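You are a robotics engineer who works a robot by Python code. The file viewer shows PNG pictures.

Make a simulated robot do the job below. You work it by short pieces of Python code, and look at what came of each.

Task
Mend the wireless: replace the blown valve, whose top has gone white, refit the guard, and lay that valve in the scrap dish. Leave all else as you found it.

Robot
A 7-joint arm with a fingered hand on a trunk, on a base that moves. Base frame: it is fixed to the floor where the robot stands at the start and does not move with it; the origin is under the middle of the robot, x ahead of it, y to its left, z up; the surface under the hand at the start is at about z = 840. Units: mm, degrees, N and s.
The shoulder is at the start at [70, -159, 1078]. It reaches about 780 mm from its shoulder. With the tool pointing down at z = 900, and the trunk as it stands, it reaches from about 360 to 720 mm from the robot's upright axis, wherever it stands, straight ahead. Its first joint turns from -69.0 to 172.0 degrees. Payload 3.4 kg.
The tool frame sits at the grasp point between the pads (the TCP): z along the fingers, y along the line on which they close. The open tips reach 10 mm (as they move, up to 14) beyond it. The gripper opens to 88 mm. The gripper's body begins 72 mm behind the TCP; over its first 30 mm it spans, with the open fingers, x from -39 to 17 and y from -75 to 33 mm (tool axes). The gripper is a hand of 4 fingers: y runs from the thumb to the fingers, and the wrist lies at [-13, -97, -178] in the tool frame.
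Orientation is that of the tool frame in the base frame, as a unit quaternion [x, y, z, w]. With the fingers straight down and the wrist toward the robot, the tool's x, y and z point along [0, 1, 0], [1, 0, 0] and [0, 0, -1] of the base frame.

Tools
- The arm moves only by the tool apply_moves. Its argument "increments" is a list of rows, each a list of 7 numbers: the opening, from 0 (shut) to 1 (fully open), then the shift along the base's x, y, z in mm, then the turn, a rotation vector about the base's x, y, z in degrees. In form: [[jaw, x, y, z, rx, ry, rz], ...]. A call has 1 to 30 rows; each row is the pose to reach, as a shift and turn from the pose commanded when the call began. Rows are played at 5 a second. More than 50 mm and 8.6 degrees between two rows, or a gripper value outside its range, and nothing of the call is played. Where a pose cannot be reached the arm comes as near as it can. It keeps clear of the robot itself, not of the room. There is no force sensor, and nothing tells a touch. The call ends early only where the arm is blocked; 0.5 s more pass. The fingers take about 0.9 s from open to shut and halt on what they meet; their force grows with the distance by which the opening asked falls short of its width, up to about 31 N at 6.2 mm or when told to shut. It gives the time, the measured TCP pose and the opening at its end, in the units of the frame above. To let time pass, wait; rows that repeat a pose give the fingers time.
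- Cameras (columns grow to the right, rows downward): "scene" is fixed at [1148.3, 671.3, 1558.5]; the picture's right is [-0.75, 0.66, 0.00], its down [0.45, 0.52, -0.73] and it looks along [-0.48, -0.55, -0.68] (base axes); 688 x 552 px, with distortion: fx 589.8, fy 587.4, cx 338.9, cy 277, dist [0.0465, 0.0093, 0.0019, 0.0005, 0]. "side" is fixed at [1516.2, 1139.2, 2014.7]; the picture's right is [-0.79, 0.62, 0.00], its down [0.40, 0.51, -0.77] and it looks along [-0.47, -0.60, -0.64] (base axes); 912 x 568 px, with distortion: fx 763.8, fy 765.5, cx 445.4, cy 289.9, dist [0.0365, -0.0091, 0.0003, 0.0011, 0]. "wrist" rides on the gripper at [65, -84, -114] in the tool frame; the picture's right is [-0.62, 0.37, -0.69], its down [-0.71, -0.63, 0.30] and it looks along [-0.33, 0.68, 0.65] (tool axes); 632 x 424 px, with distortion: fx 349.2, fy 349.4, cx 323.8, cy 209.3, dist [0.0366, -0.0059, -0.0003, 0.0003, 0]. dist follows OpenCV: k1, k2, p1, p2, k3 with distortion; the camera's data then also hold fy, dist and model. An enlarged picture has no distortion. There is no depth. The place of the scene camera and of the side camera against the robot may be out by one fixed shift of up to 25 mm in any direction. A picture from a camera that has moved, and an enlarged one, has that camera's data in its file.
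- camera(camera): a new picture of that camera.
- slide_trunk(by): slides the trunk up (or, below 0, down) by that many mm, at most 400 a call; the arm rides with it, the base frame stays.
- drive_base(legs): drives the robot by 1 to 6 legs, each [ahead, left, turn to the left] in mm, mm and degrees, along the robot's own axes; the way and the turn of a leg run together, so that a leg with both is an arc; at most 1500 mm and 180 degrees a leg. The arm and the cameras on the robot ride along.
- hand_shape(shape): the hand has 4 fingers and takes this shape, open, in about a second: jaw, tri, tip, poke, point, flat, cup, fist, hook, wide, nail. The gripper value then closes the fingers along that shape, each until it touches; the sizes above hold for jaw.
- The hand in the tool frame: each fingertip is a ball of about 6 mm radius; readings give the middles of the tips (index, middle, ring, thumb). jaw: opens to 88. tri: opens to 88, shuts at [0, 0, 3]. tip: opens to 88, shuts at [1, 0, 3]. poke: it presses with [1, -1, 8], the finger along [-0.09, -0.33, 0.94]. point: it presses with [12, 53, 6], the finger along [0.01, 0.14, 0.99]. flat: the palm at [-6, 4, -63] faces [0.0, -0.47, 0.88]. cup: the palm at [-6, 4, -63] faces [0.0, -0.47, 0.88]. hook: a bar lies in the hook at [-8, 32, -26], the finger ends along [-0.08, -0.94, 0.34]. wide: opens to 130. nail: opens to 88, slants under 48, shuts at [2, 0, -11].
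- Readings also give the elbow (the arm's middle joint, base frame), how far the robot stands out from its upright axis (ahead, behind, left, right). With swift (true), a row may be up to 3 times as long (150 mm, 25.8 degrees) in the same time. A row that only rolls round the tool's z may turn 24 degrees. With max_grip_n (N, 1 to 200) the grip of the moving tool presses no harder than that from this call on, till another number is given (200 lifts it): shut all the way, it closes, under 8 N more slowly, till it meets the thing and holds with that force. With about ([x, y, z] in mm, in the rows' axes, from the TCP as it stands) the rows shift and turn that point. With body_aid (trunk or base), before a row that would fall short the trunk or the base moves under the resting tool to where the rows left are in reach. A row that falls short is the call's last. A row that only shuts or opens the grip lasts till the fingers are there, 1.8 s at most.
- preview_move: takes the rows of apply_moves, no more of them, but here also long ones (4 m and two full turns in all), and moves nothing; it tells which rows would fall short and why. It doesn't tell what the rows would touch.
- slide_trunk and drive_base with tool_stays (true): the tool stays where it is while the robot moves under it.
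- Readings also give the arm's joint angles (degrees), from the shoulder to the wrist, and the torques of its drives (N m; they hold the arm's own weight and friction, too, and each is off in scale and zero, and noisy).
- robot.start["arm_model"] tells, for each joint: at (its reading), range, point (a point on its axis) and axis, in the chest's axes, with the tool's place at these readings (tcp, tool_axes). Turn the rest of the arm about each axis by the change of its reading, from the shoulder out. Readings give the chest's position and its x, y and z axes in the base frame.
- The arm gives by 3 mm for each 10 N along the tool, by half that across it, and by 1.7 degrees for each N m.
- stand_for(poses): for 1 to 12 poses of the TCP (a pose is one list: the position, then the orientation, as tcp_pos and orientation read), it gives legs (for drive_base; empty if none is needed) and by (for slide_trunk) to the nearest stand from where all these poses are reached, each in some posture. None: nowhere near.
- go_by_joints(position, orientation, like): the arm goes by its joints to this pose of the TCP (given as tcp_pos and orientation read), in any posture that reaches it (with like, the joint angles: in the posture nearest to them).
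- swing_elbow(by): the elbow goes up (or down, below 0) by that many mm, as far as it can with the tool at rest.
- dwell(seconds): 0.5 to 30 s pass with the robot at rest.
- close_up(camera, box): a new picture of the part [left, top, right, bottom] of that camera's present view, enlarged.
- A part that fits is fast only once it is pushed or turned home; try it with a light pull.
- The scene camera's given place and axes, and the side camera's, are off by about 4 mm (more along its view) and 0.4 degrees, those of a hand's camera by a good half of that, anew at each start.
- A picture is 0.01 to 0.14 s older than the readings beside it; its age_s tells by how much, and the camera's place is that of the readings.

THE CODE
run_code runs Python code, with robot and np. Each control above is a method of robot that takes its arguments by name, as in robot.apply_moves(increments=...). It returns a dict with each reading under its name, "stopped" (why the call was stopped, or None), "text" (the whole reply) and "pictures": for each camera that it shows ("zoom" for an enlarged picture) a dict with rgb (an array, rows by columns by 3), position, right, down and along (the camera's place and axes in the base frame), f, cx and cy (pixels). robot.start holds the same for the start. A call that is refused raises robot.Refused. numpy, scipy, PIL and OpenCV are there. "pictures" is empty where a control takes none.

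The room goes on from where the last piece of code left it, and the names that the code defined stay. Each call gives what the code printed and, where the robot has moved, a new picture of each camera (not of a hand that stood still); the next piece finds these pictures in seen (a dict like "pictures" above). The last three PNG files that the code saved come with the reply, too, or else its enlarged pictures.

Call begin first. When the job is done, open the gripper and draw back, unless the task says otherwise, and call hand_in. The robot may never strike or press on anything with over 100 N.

Request:
begin()

```text
The code runs in /workdir/runs/start0.
t: 0.0
tcp_pos: [541.1, 98.5, 1128.1]
orientation: [0.707, 0.707, 0.001, 0.0]
opening: 87.3
shape: jaw
fingertips: [[5.0, 48.5, 2.1], [-8.9, 50.4, 3.9], [-22.5, 50.1, -0.2], [-0.7, -49.7, 0.8]]
joint angles: [135.7, 3.8, 68.7, 69.9, 105.8, 73.9, -117.7]
joint torques: [7.25, 1.95, 3.29, -3.39, -0.2, -0.32, 0.09]
elbow: [273.7, -150.2, 1271.1]
trunk travel left (down, up): [-700.0, 140.0]
robot x, y, heading: [0.9, 1.7, -0.0]
stands out: [604.0, 225.0, 226.0, 226.0]
chest position: [0.7, -0.8, 1078.1]
chest axes: [[1.0, 0.0, -0.0007], [0.0, 1.0, 0.0004], [0.0007, -0.0004, 1.0]]
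at 0 s; pictures: scene, wrist, side
```

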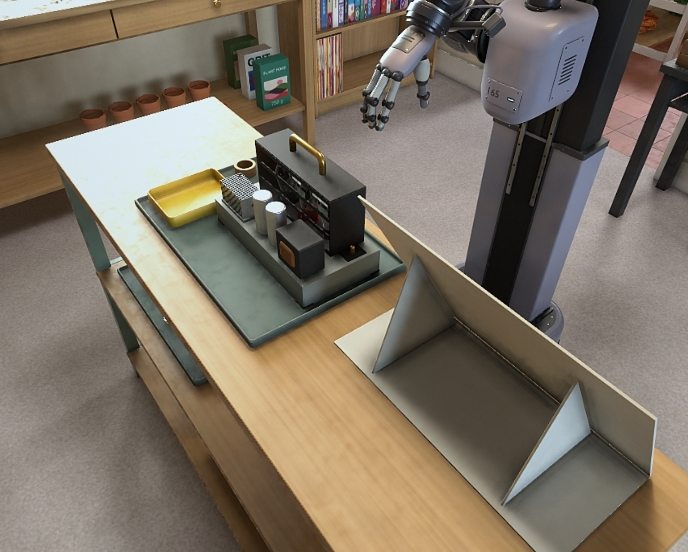

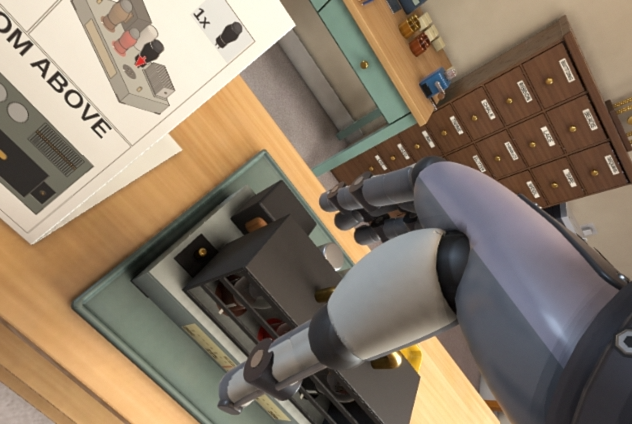

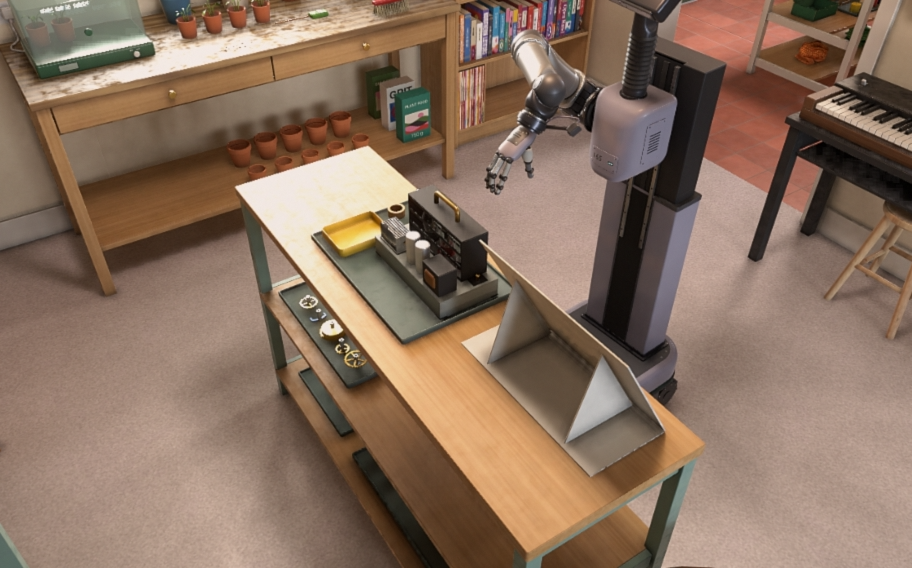

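```python
from PIL import Image
import json
print(robot.start.keys())
print(robot.start['arm_model'])
def save(p,name):
    Image.fromarray(p['rgb']).save(name)
r=robot.close_up(camera='scene',box=[130,110,410,350]); save(r['pictures']['zoom'],'a.png')
print({k:v for k,v in r['pictures']['zoom'].items() if k!='rgb'}, r['pictures']['zoom']['rgb'].shape)
r=robot.close_up(camera='side',box=[300,170,520,350]); save(r['pictures']['zoom'],'b.png')
r=robot.close_up(camera='wrist',box=[0,0,320,250]); save(r['pictures']['zoom'],'c.png')
```

```text
dict_keys(['stopped', 'text', 't', 'tcp_pos', 'orientation', 'opening', 'shape', 'fingertips', 'joint angles', 'joint torques', 'elbow', 'trunk travel left (down, up)', 'robot x, y, heading', 'stands out', 'chest position', 'chest axes', 'pictures', 'arm_model'])
{'at': [135.67, 3.76, 68.65, 69.9, 105.76, 73.86, -117.68], 'range': [[-66.0, 170.0], [-23.0, 147.0], [-147.0, 147.0], [2.0, 144.0], [-164.0, 164.0], [-115.0, 115.0], [-172.0, 172.0]], 'point': [[69.2, -91.7, 0.4], [69.2, -158.3, 0.4], [127.7, -163.8, 60.3], [272.8, -150.1, 194.2], [337.5, -81.4, 219.8], [441.7, 87.6, 229.3], [474.9, 87.6, 185.4]], 'axis': [[0.0, -1.0, 0.0004], [0.7158, -0.0003, -0.6983], [0.6968, -0.0653, 0.7143], [-0.65, 0.3635, 0.6673], [0.5242, 0.8502, 0.0474], [-0.706, 0.4651, -0.5341], [0.6031, -0.0004, -0.7976]], 'slides': [False, False, False, False, False, False, False], 'tcp': [538.9, 100.1, 51.6], 'tool_axes': [[0.0007, 1.0, 0.0], [1.0, -0.0007, 0.0016], [0.0016, 0.0, -1.0]]}
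{'position': array([1148.3,  671.3, 1558.5]), 'right': array([-0.7534,  0.6575,  0.    ]), 'down': array([ 0.4496,  0.5151, -0.7298]), 'along': array([-0.4799, -0.5498, -0.6837]), 'f': 1344.3, 'cx': 499.7, 'cy': 381.0, 'age_s': 0.088} (548, 688, 3)
at 0 s; pictures: a.png, b.png, c.png
```

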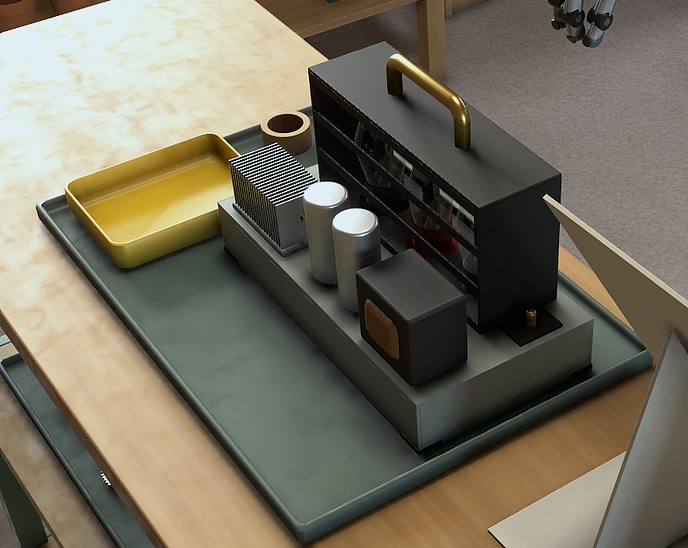

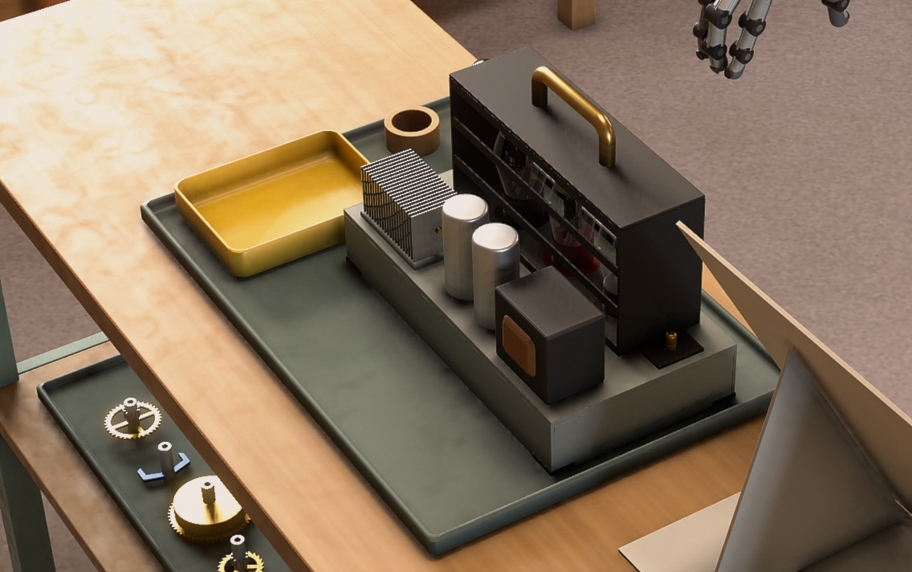

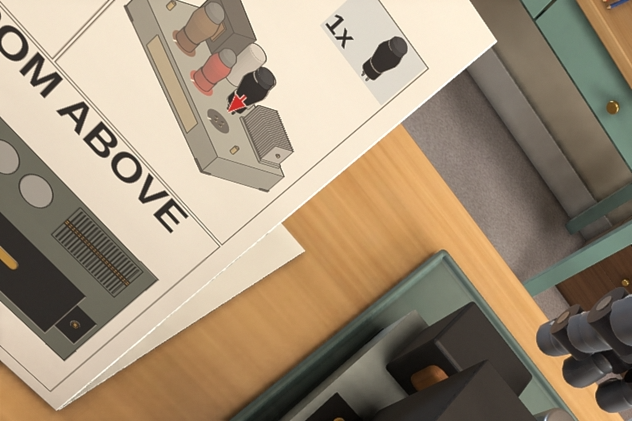

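```python
import cv2
from scipy.spatial.transform import Rotation as Rot
np.set_printoptions(precision=2,suppress=True,linewidth=150)
for c,p in robot.start['pictures'].items(): print(c,{k:v for k,v in p.items() if k!='rgb'})
def camR(p):
    M=np.array([p['right'],p['down'],p['along']],float).T
    u,s,vt=np.linalg.svd(M); return u@vt
def K(p): return np.array([[p['f'],0,p['cx']],[0,p.get('fy',p['f']),p['cy']],[0,0,1.]])
def D(p): return np.array(p.get('dist',[0,0,0,0,0]),float)
def ray(p,uv):
    n=cv2.undistortPoints(np.array([[uv]],float),K(p),D(p))[0,0]
    d=camR(p)@np.array([n[0],n[1],1]); return np.array(p['position'],float),d/np.linalg.norm(d)
def atz(p,uv,z):
    o,d=ray(p,uv); return o+d*(z-o[2])/d[2]
def atax(p,uv,ax,v):
    o,d=ray(p,uv); return o+d*(v-o[ax])/d[ax]
def proj(p,X):
    X=np.atleast_2d(np.array(X,float)); Xc=(X-np.array(p['position']))@camR(p)
    uv,_=cv2.projectPoints(Xc,np.zeros(3),np.zeros(3),K(p),D(p)); return uv[:,0,:].squeeze()
def tri(obs):
    A=np.zeros((3,3));b=np.zeros(3);rs=[]
    for p,uv in obs:
        o,d=ray(p,uv);M=np.eye(3)-np.outer(d,d);A+=M;b+=M@o;rs.append((o,M))
    X=np.linalg.solve(A,b); return X,[round(float(np.linalg.norm(M@(X-o))),2) for o,M in rs]
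S0=robot.start['pictures']['scene'];D0=robot.start['pictures']['side'];W0=robot.start['pictures']['wrist']
for n,uv in dict(tray_far_left=(252,347),tray_far_right=(135,201),tray_near_left=(408,268),stand=(335,343),stand2=(650,477),tbl1=(46,145),tbl2=(213,97)).items(): print(n,atz(S0,uv,845))
print('board top corner',tri([(S0,(359,196)),(D0,(480,241)),(W0,(296,27))]))
print('board top corner2',tri([(S0,(656,418)),(D0,(657,420))]))
print('tray corner',tri([(S0,(408,268)),(W0,(73,305))]))
print('tray corner2',tri([(S0,(252,347)),(D0,(403,343)),(W0,(266,150))]))
print('stand corner',tri([(S0,(335,343)),(D0,(462,342)),(W0,(182,151))]))
print(atz(W0,(33,244),842))
```

```text
scene {'position': array([1148.3,  671.3, 1558.5]), 'right': array([-0.75,  0.66,  0.  ]), 'down': array([ 0.45,  0.52, -0.73]), 'along': array([-0.48, -0.55, -0.68]), 'f': 589.8, 'cx': 338.9, 'cy': 277.0, 'fy': 587.4, 'dist': array([0.05, 0.01, 0.  , 0.  , 0.  ]), 'model': 'radial', 'age_s': 0.088}
wrist {'position': array([ 455.6,  163. , 1241.3]), 'right': array([ 0.37, -0.62,  0.69]), 'down': array([-0.63, -0.71, -0.31]), 'along': array([ 0.68, -0.32, -0.65]), 'f': 349.2, 'cx': 323.8, 'cy': 209.3, 'fy': 349.4, 'dist': array([ 0.04, -0.01, -0.  ,  0.  ,  0.  ]), 'model': 'radial', 'age_s': 0.03}
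side {'position': array([1516.2, 1139.2, 2014.7]), 'right': array([-0.79,  0.62,  0.  ]), 'down': array([ 0.4 ,  0.51, -0.77]), 'along': array([-0.47, -0.6 , -0.64]), 'f': 763.8, 'cx': 445.4, 'cy': 289.9, 'fy': 765.5, 'dist': array([ 0.04, -0.01,  0.  ,  0.  ,  0.  ]), 'model': 'radial', 'age_s': 0.074}
tray_far_left [855.99 129.26 845.  ]
tray_far_right [ 810.96 -348.01  845.  ]
tray_near_left [538.28 161.26 845.  ]
stand [752.74 208.71 845.  ]
stand2 [594.34 641.54 845.  ]
tbl1 [ 860.42 -679.14  845.  ]
tbl2 [ 441.06 -638.97  845.  ]
board top corner (array([ 697.58,  194.4 , 1098.69]), [3.53, 7.28, 9.88])
board top corner2 (array([566.28, 613.07, 875.12]), [26.31, 26.31])
tray corner (array([534.67, 145.48, 836.36]), [10.03, 10.03])
tray corner2 (array([850.26, 119.39, 843.96]), [7.97, 9.83, 13.58])
stand corner (array([742.22, 193.67, 835.5 ]), [7.94, 9.34, 12.15])
[559.03 198.88 842.  ]
at 0 s; pictures: none, as the robot has not moved
```

```python
class St: pass
st=St(); st.pos=np.array(robot.start['tcp_pos'],float); st.R=Rot.from_quat(robot.start['orientation']); st.jaw=1.0; st.last=robot.start
R0=Rot.from_matrix(np.array([[0,1,0],[1,0,0],[0,0,-1.]]).T)
def Rz(a): return Rot.from_euler('z',a,degrees=True)
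def Rx(a): return Rot.from_euler('x',a,degrees=True)
def Ry(a): return Rot.from_euler('y',a,degrees=True)
def show(r):
    R=Rot.from_quat(r['orientation'])
    print('t',r['t'],'pos',r['tcp_pos'],'rv',(R*R0.inv()).as_rotvec(degrees=True),'open',r['opening'],'stop',r['stopped'],'\n   q',r['joint angles'],'elbow',r['elbow'],'\n   tq',r['joint torques'])
def sync(r):
    st.pos=np.array(r['tcp_pos'],float); st.R=Rot.from_quat(r['orientation']); st.last=r
def mkrows(wps,step=40,astep=7):
    rows=[];p0=st.pos.copy();R=st.R;j0=st.jaw
    for (p,Rt,j) in wps:
        p=p0 if p is None else np.array(p,float); Rt=R if Rt is None else Rt; j=j0 if j is None else j
        rv=(Rt*R.inv()).as_rotvec(); n=max(1,int(np.ceil(max(np.linalg.norm(p-p0)/step,np.degrees(np.linalg.norm(rv))/astep)-1e-6)))
        for i in range(1,n+1):
            s=i/n; Ri=Rot.from_rotvec(rv*s)*R
            rows.append([float(j0+(j-j0)*s)]+list(map(float,p0+(p-p0)*s-st.pos))+list(map(float,(Ri*st.R.inv()).as_rotvec(degrees=True))))
        p0=p;R=Rt;j0=j
    return rows,p0,R,j0
def path(wps,step=40,astep=7,quiet=False,**kw):
    rows,p,R,j=mkrows(wps,step,astep)
    assert len(rows)<=30,len(rows)
    r=robot.apply_moves(increments=rows,**kw); st.jaw=j; st.last=r
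    err=np.linalg.norm(np.array(r['tcp_pos'])-p)
    if r['stopped'] or err>8:
        print('!!',r['text']); sync(r)
    else: st.pos=p; st.R=R
    if not quiet: show(r)
    return r
def go(p=None,R=None,j=None,**kw): return path([(p,R,j)],**kw)
def prev(wps,step=150,astep=25):
    rows,p,R,j=mkrows(wps,step,astep); r=robot.preview_move(increments=rows); print(r['text']); return r
def zoom(cam,box,name=None):
    p=robot.close_up(camera=cam,box=[int(b) for b in box])['pictures']['zoom']
    if name: save(p,name)
    return p
def pic(cam): return robot.camera(camera=cam)['pictures'][cam]
prev([([450,220,1190],Rz(55)*R0,None)])
```

```text
every row is in reach
fingertips at the last pose, as now bent (base frame): [[473.0, 264.0, 1188.0], [485.0, 257.0, 1187.0], [496.0, 249.0, 1190.0], [420.0, 180.0, 1189.0]]
at 0 s; pictures: scene, wrist, side
```

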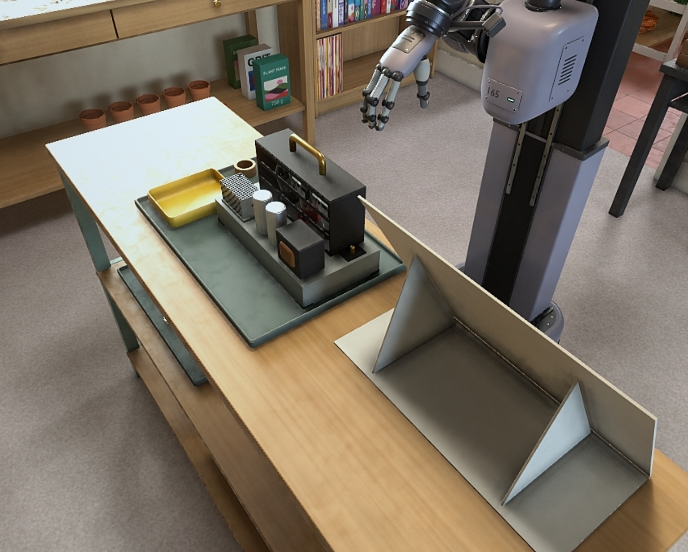

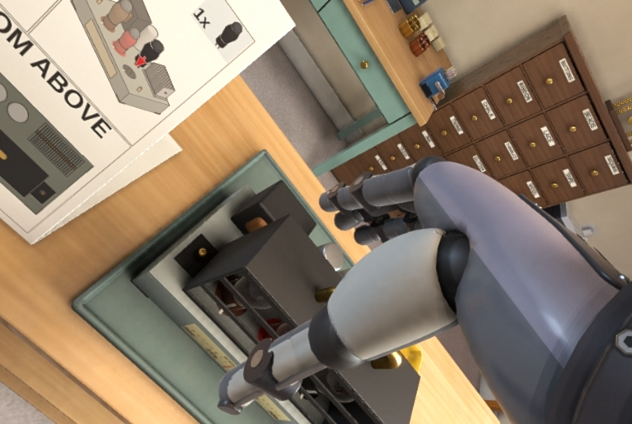

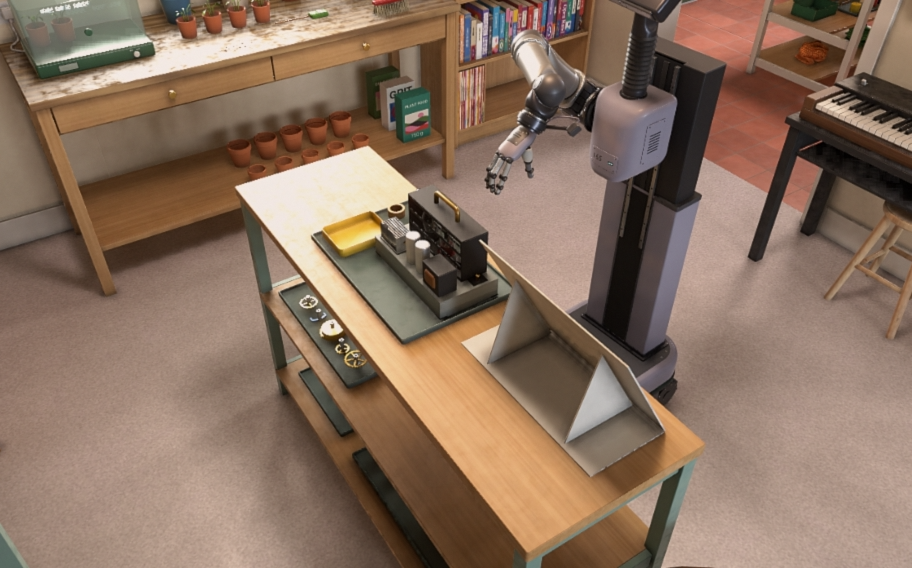

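```python
r=go([450,240,1170],Rz(45)*R0); print(r['pictures'].keys())
```

```text
t 2.1 pos [448.8, 242.3, 1171.1] rv [ 0.    0.   45.08] open 87.3 stop None 
   q [131.4, -8.4, 88.5, 57.3, 113.6, 71.2, -154.1] elbow [274.6, -91.6, 1255.3] 
   tq [6.26, 3.25, 3.63, -2.79, -0.07, -0.54, 0.03]
dict_keys([])
at 2 s; pictures: scene, wrist, side
```

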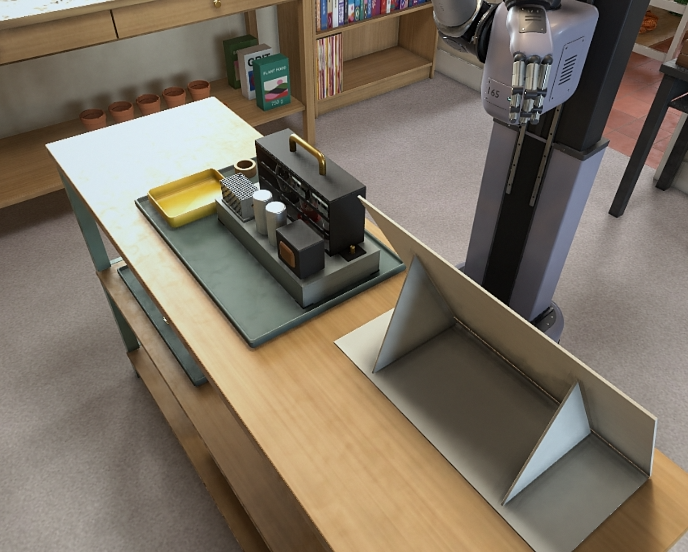

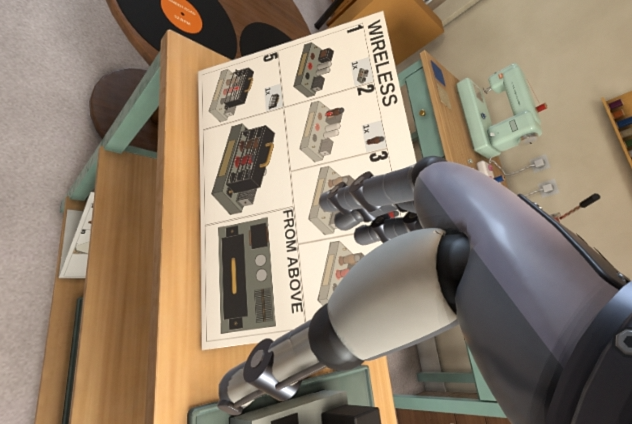

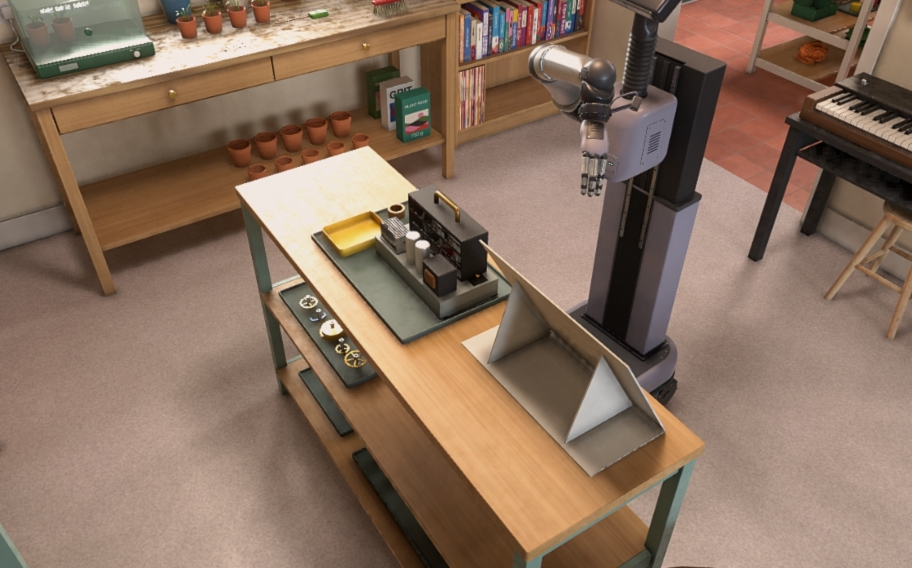

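```python
W1=seen['wrist']
def zrot(box,name,k=1):
    p=zoom('wrist',box); Image.fromarray(np.rot90(p['rgb'],k)).resize((p['rgb'].shape[0]*3//2,p['rgb'].shape[1]*3//2),Image.LANCZOS).save(name); return p
zrot([270,10,420,170],'a.png'); zrot([190,40,310,220],'b.png'); zrot([190,200,320,350],'c.png');
```

```text
at 2 s; pictures: a.png, b.png, c.png
```

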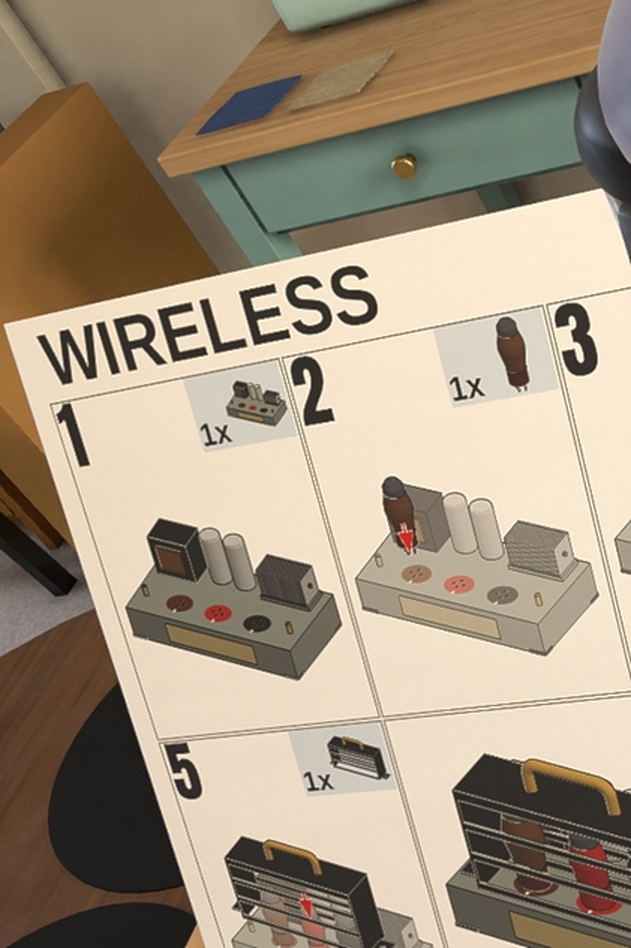

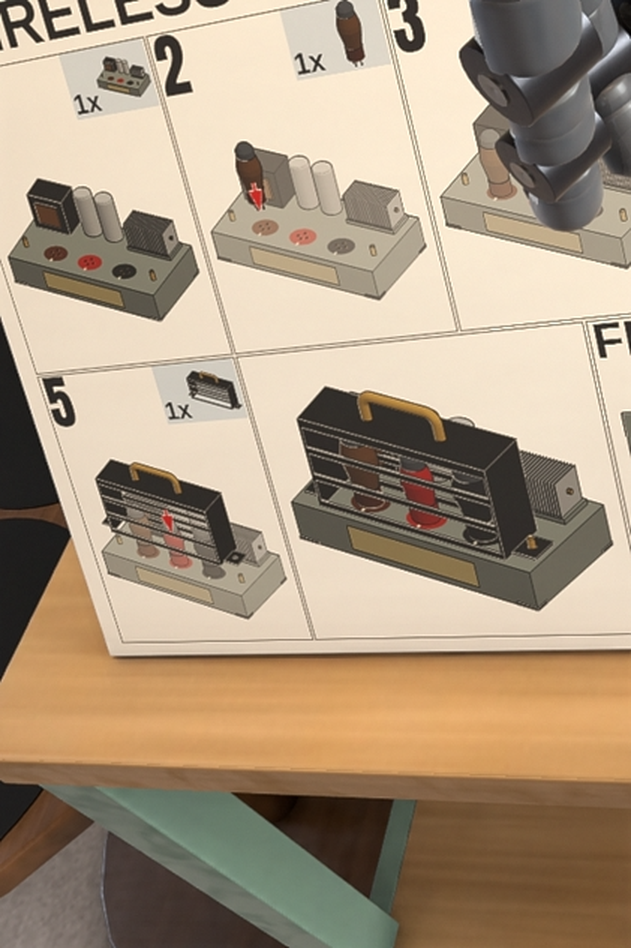

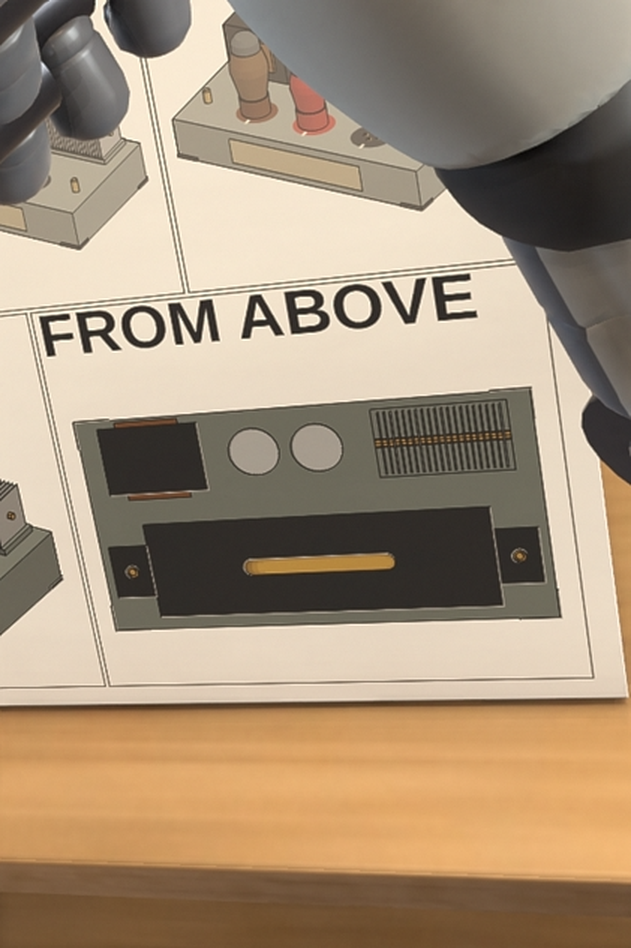

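```python
zrot([290,40,350,100],'a.png'); zrot([295,100,355,165],'b.png'); zrot([350,110,400,160],'c.png');
```

```text
at 2 s; pictures: a.png, b.png, c.png
```

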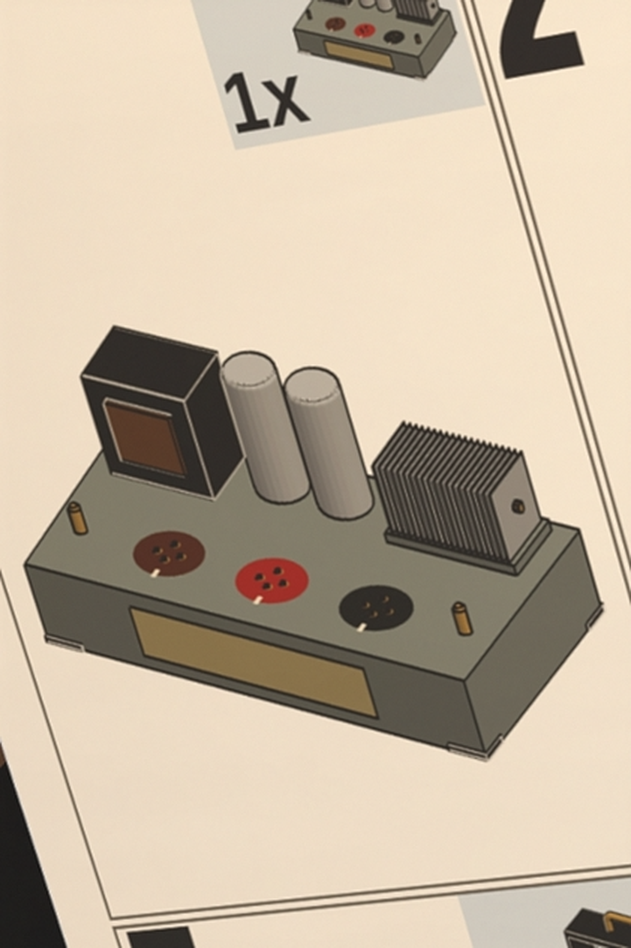

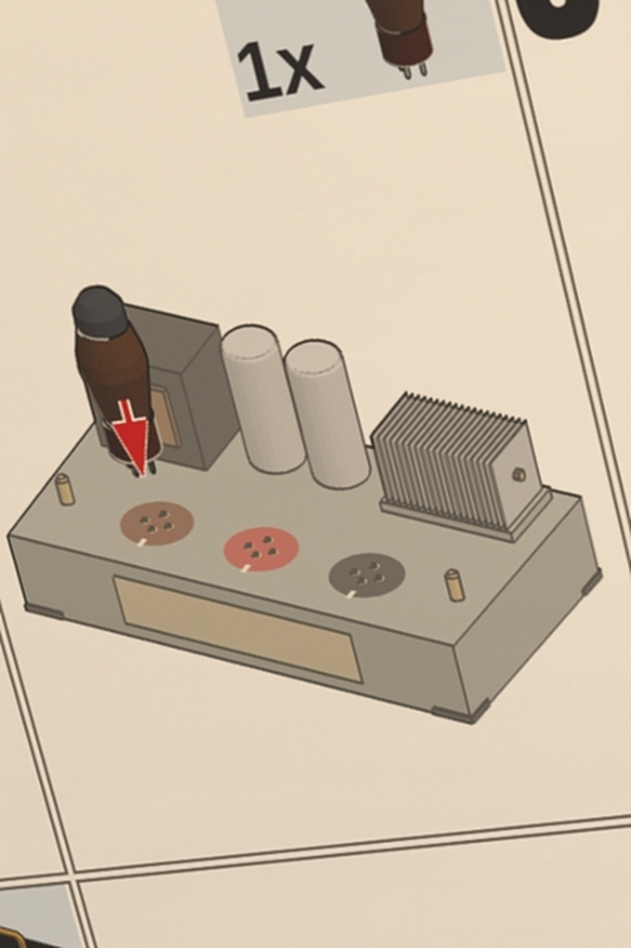

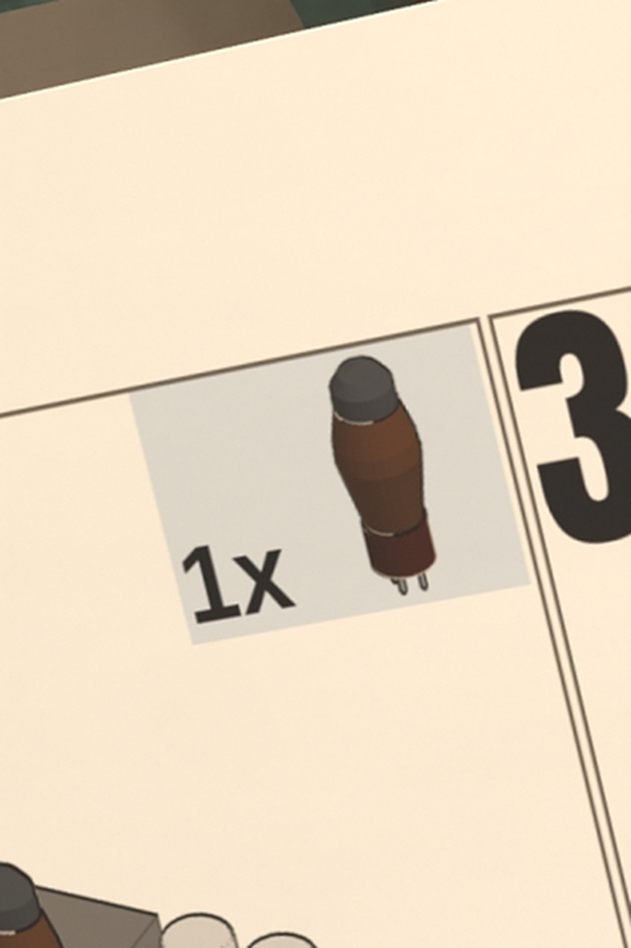

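```python
r=go([470,-130,1170],Rz(10)*R0)
```

```text
t 4.7 pos [468.8, -130.0, 1168.6] rv [ 0.08  0.08 10.14] open 87.3 stop None 
   q [143.7, 50.8, 74.6, 101.1, 104.2, 81.4, -139.9] elbow [196.7, -357.9, 1231.5] 
   tq [5.62, -2.03, 4.25, -2.61, -0.12, -0.5, 0.1]
at 5 s; pictures: scene, wrist, side
```

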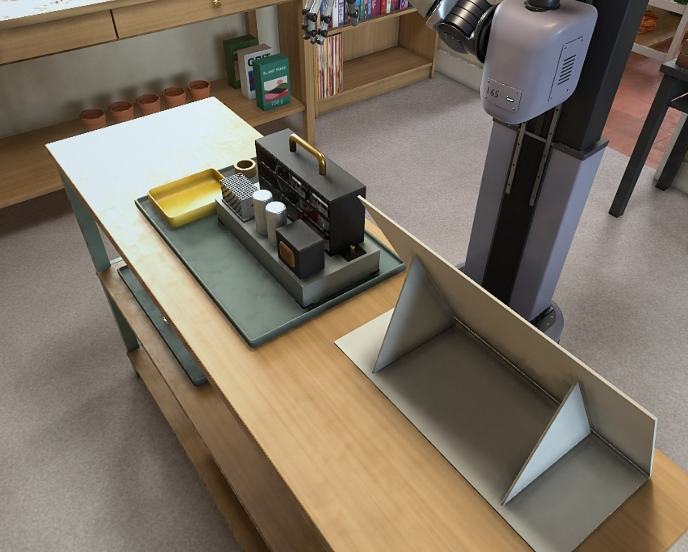

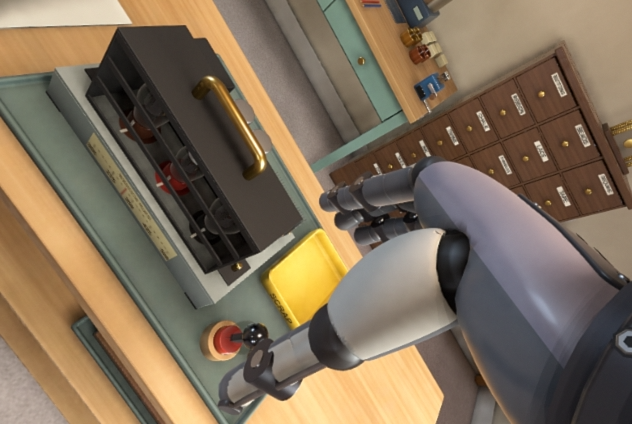

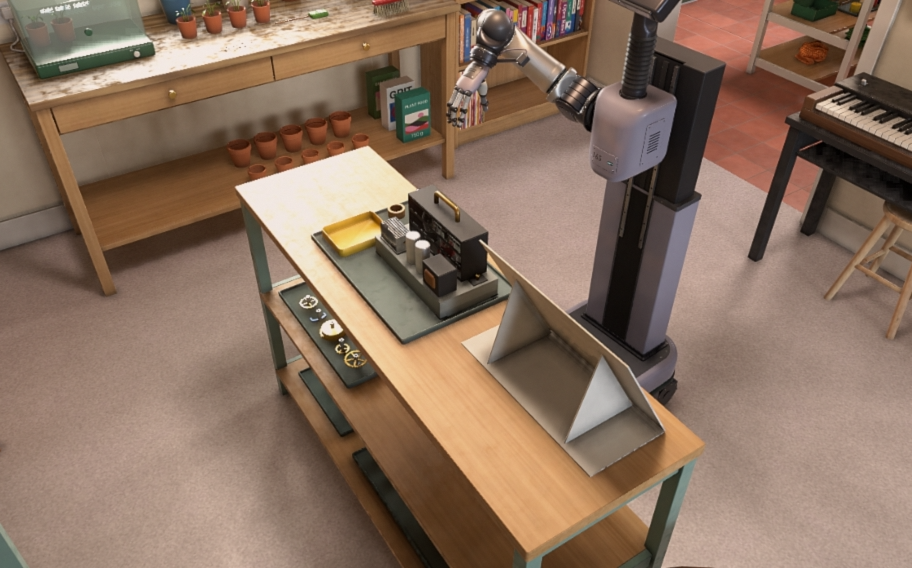

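```python
W2=seen['wrist']
Z2a=zoom('wrist',[40,20,330,310],'a.png'); Z2b=zoom('wrist',[185,300,305,380],'b.png'); zrot([70,120,200,270],'c.png');
```

```text
at 5 s; pictures: a.png, b.png, c.png
```

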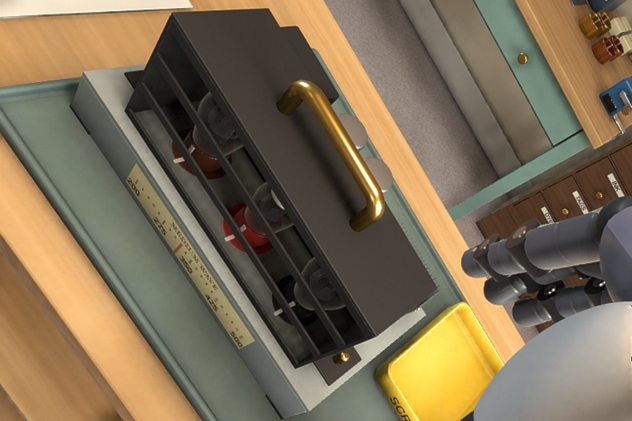

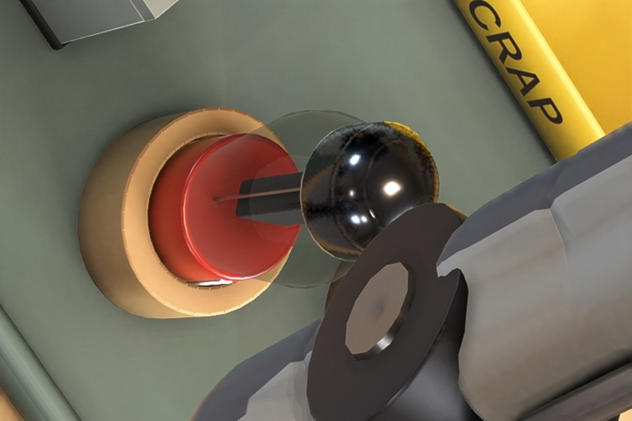

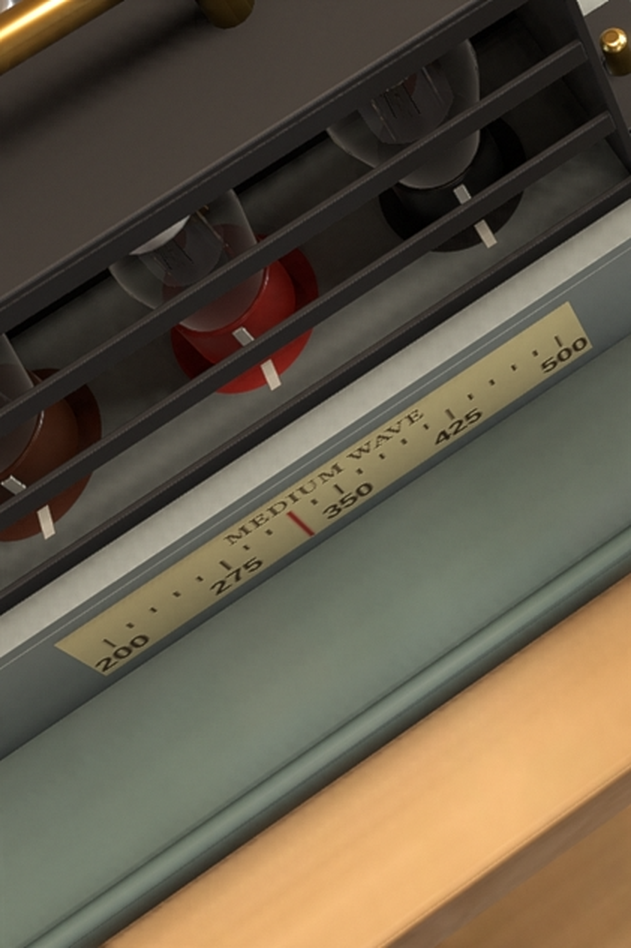

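```python
r=go([500,-300,1100],Rz(10)*R0)
```

```text
t 6.8 pos [498.4, -298.4, 1099.5] rv [ 0.16 -0.16  9.98] open 87.3 stop None 
   q [138.7, 71.5, 68.1, 96.2, 98.3, 76.8, -165.4] elbow [153.2, -415.6, 1154.7] 
   tq [5.31, -4.49, 5.79, -1.32, 0.05, -0.42, 0.14]
at 7 s; pictures: scene, wrist, side
```

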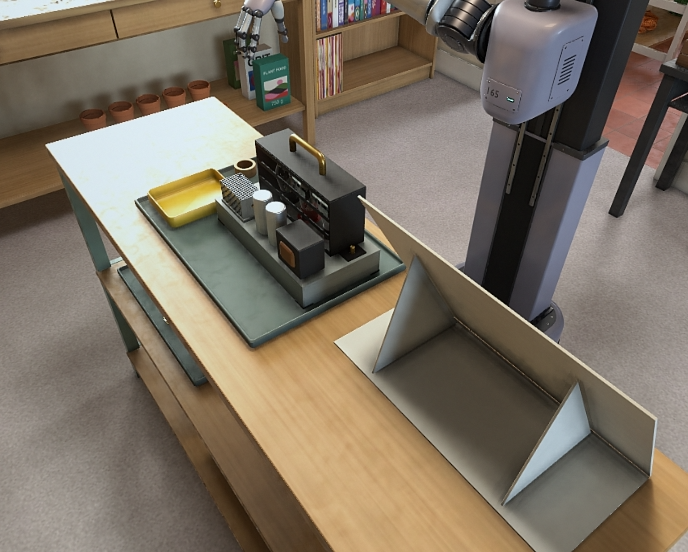

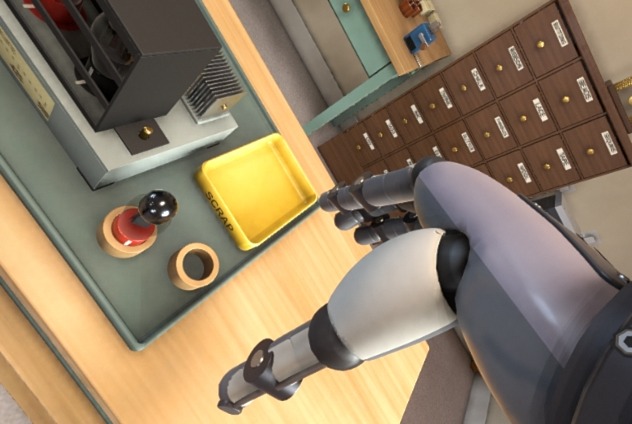

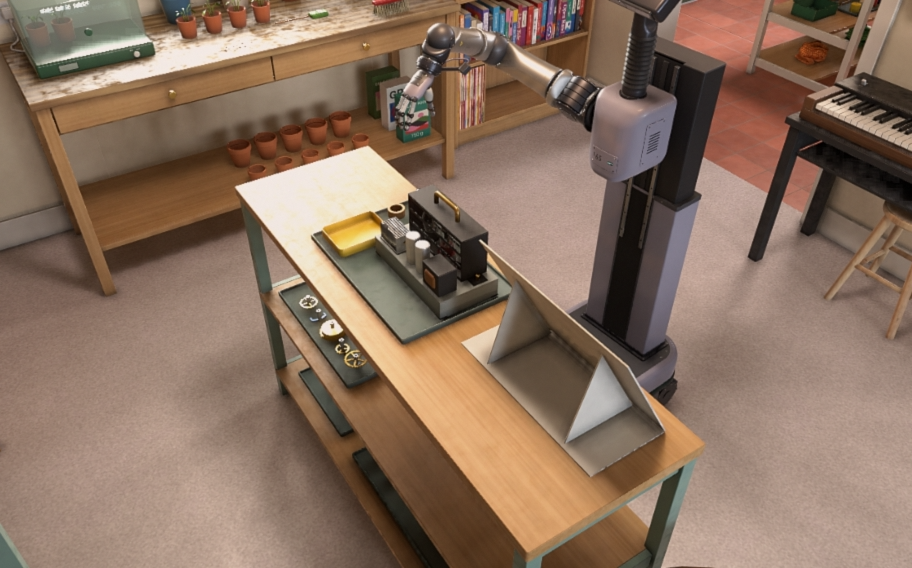

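```python
W3=seen['wrist']
Z3a=zoom('wrist',[85,180,235,295],'a.png'); Z3b=zoom('wrist',[70,60,250,195],'b.png')
print('peg R top',tri([(Z2a,(345,357)),(W3,(147,131))]))
print('chassis near right top',tri([(Z2a,(308,411)),(W3,(108,170))]))
print('guard top near right',tri([(Z2a,(376,337)),(W3,(140,57))]))
print('guard top far right',tri([(Z2a,(438,287)),(W3,(221,45))]))
print('guard top near left',tri([(Z2a,(172,12)),(W0,(240,268))]))
print('guard top far left',tri([(Z2a,(268,9)),(W0,(289,215))]))
```

```text
peg R top (array([ 603.79, -167.75,  908.38]), [0.87, 0.87])
chassis near right top (array([ 557.77, -182.34,  894.25]), [0.1, 0.1])
guard top near right (array([ 570.19, -149.68, 1006.8 ]), [1.3, 1.3])
guard top far right (array([ 640.98, -154.7 , 1009.7 ]), [0.85, 0.85])
guard top near left (array([ 591.16,   82.15, 1005.45]), [2.19, 2.19])
guard top far left (array([ 662.24,   74.39, 1006.61]), [0.64, 0.64])
at 7 s; pictures: a.png, b.png
```

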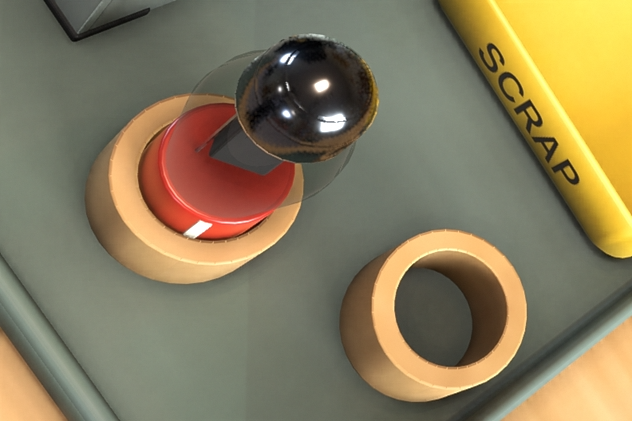

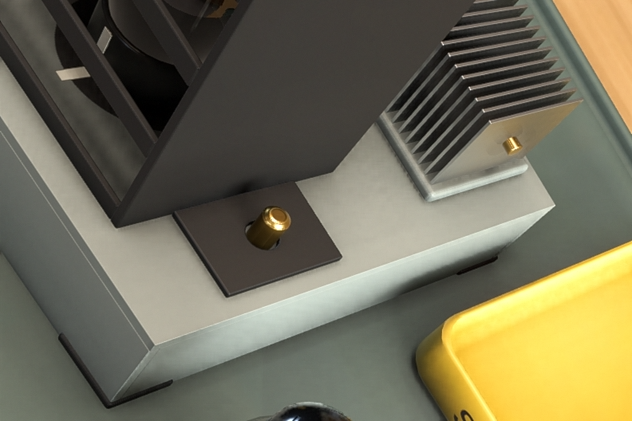

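```python
r=go([540,-350,1080],Rz(-35)*R0)
W4=pic('wrist')
print(proj(W4,[[550,-250,880],[610,-300,870]]))
```

```text
t 8.7 pos [538.3, -348.9, 1080.8] rv [  0.16   0.33 -34.97] open 87.3 stop None 
   q [137.7, 62.1, 60.3, 89.5, 79.5, 83.7, -122.8] elbow [181.4, -394.3, 1181.1] 
   tq [5.81, -4.22, 5.25, -1.78, -0.26, -0.28, 0.13]
[[-31.2  298.13]
 [ 82.46 226.26]]
at 9 s; pictures: scene, wrist, side
```

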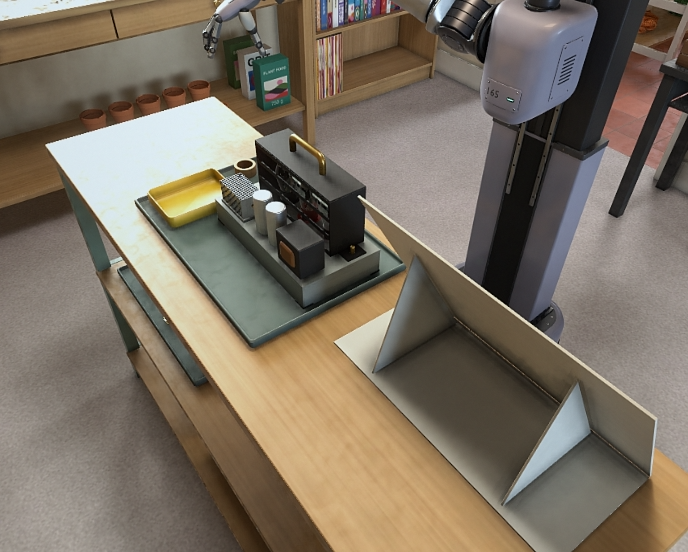

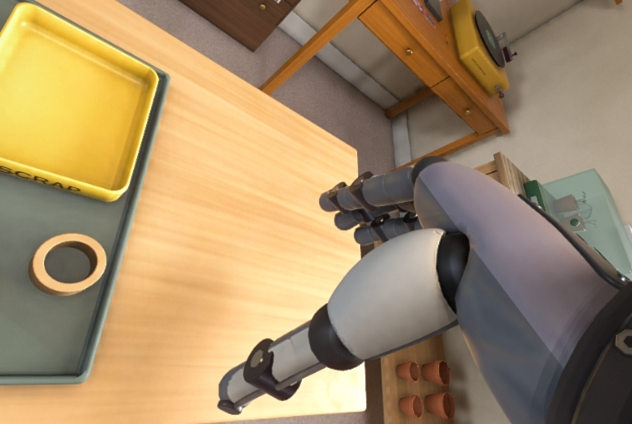

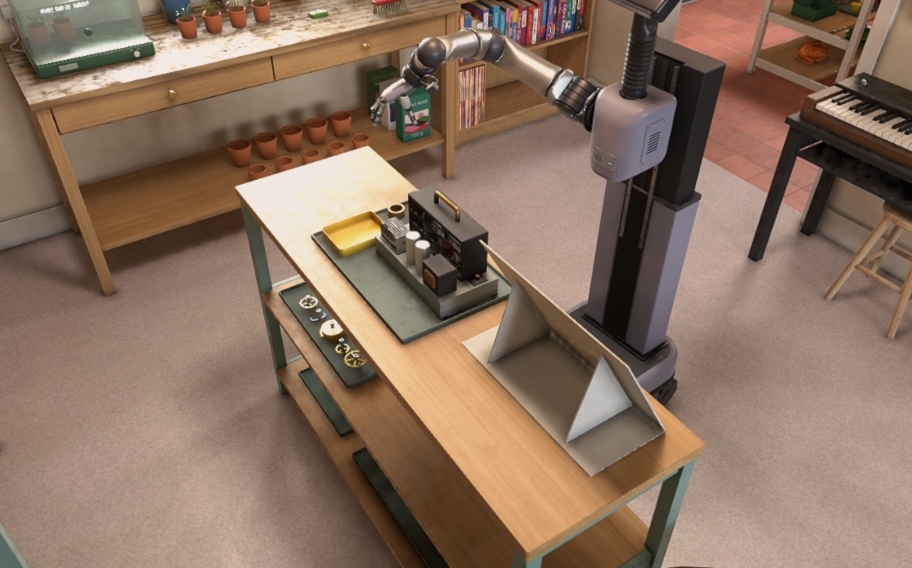

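```python
print('table corners',atz(W4,(357,151),840),atz(W4,(366,410),840))
print('tray corner',tri([(W4,(85,381)),(W3,(138,350))]))
Z4=zoom('wrist',[10,215,130,305])
r=go([510,-225,1090],Rz(-40)*R0)
W5=pic('wrist'); save(W5,'a.png')
c=proj(W5,[553,-250,900]); Z5=zoom('wrist',[c[0]-75,c[1]-50,c[0]+75,c[1]+50],'b.png')
r=go([590,-60,1130],Rz(-5)*R0)
```

```text
table corners [ 849.37 -700.75  840.  ] [ 430.84 -662.92  840.  ]
tray corner (array([ 496.21, -325.32,  853.35]), [0.44, 0.44])
t 10.1 pos [507.6, -224.6, 1090.7] rv [  0.     0.   -39.95] open 87.3 stop None 
   q [140.1, 50.9, 62.4, 102.4, 84.7, 93.1, -97.7] elbow [204.9, -361.5, 1219.9] 
   tq [5.46, -2.89, 5.44, -2.53, -0.2, -0.19, 0.12]
t 11.7 pos [588.7, -59.9, 1130.0] rv [-0.08  0.41 -4.94] open 87.3 stop None 
   q [128.4, 25.2, 74.5, 73.9, 93.6, 78.6, -127.9] elbow [281.3, -251.3, 1236.9] 
   tq [7.69, -0.49, 4.81, -2.27, -0.21, -0.44, 0.1]
at 12 s; pictures: scene, wrist, side, a.png, b.png
```

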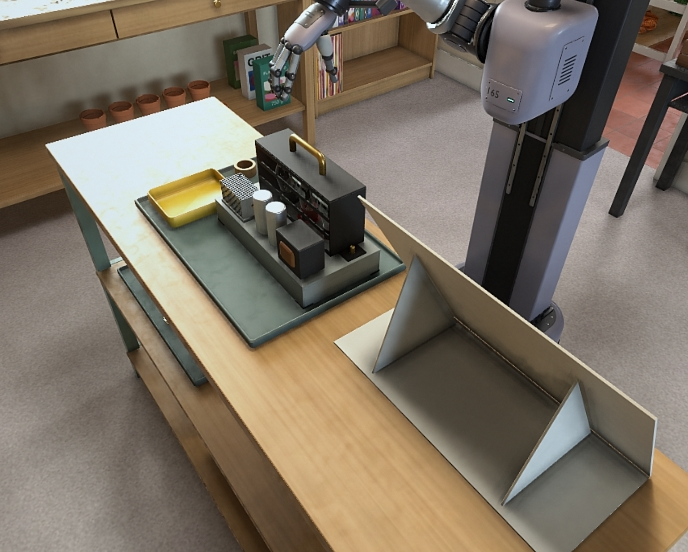

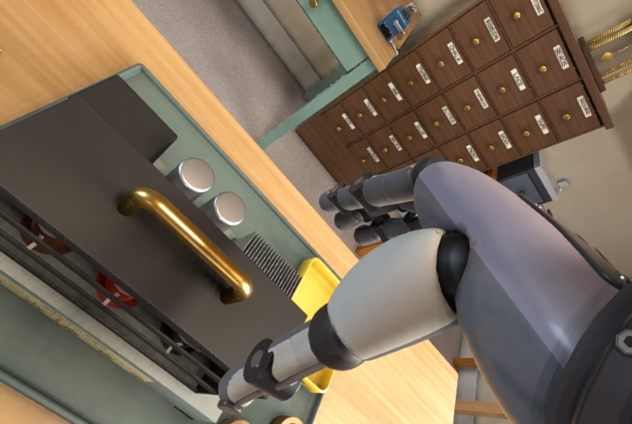

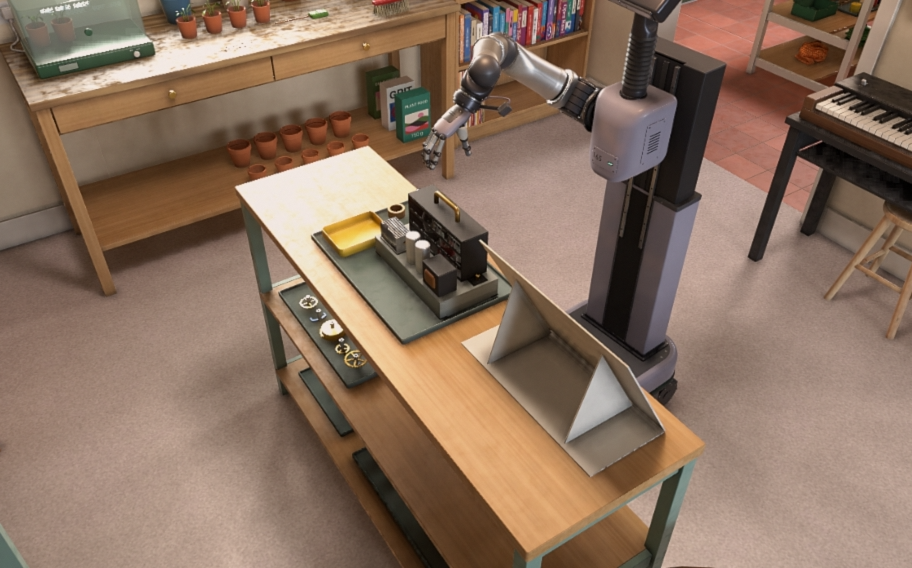

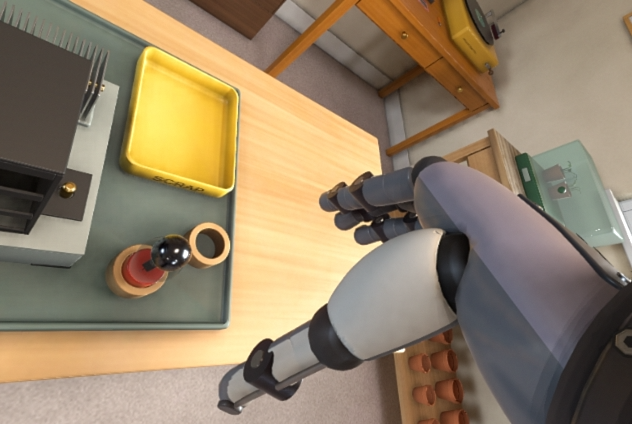

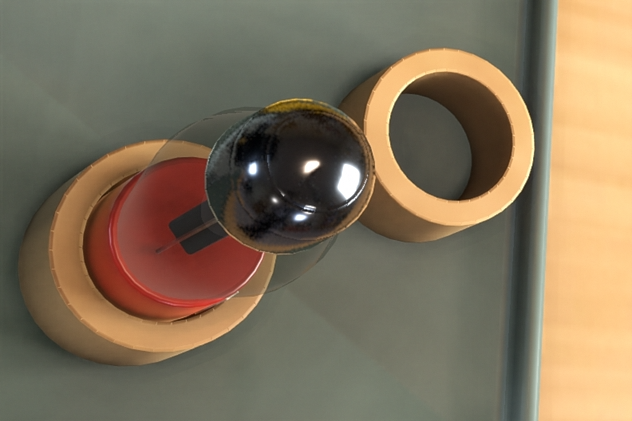

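```python
W6=seen['wrist']
Z6=zoom('wrist',[90,170,290,310],'a.png')
from scipy.optimize import least_squares
def fitcirc(obs,x0):
    # obs: list of (pic,[uv..]) on a horizontal circle; x0=[x,y,z,r]
    def f(x):
        return [np.linalg.norm(atz(p,uv,x[2])[:2]-x[:2])-x[3] for p,uvs in obs for uv in uvs]
    s=least_squares(f,x0); return s.x,np.abs(s.fun).max()
print('empty ring outer',fitcirc([(Z3a,[(445,230),(527,305),(450,388),(372,305)]),(Z5,[(445,48),(535,140),(455,227),(363,130)])],[610,-300,875,22]))
print('spare base top',fitcirc([(Z3a,[(160,160),(228,224),(295,170),(215,103)]),(Z5,[(110,230),(190,306),(185,157),(262,255)]),(Z2b,[(183,210),(235,280),(250,134)])],[553,-250,890,16]))
print('spare ring top',fitcirc([(Z3a,[(109,180),(200,264),(302,180),(190,95)]),(Z5,[(50,255),(150,351),(165,141),(272,275)]),(Z2b,[(124,220),(205,316),(225,108)])],[553,-250,875,23]))
print('mark',tri([(Z3a,(205,223)),(Z2b,(224,282))]))
print('dome ctr',tri([(Z3a,(310,95)),(Z5,(300,172)),(Z2b,(378,186))]))
print('can1',tri([(W6,(197,175)),(Z2a,(350,131))]))
print('handle feet',atz(W6,(127,206),1007),atz(W6,(231,295),1007),atz(Z2a,(286,104),1007),atz(Z2a,(361,221),1007))
```

```text
empty ring outer (array([ 581.64, -298.09,  867.48,   22.9 ]), np.float64(0.7416045804936431))
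spare base top (array([ 552.98, -232.6 ,  880.86,   15.57]), np.float64(0.8989316741615987))
spare ring top (array([ 552.59, -232.54,  867.67,   22.62]), np.float64(0.959016008865273))
mark (array([ 540.02, -241.94,  878.78]), [0.09, 0.09])
dome ctr (array([ 552.73, -232.23,  935.13]), [0.64, 0.48, 1.09])
can1 (array([701.68, -15.28, 967.92]), [0.56, 0.56])
handle feet [ 620.74    8.09 1007.  ] [ 614.68  -84.94 1007.  ] [ 625.13    9.4  1007.  ] [ 619.54  -82.32 1007.  ]
at 12 s; pictures: a.png
```

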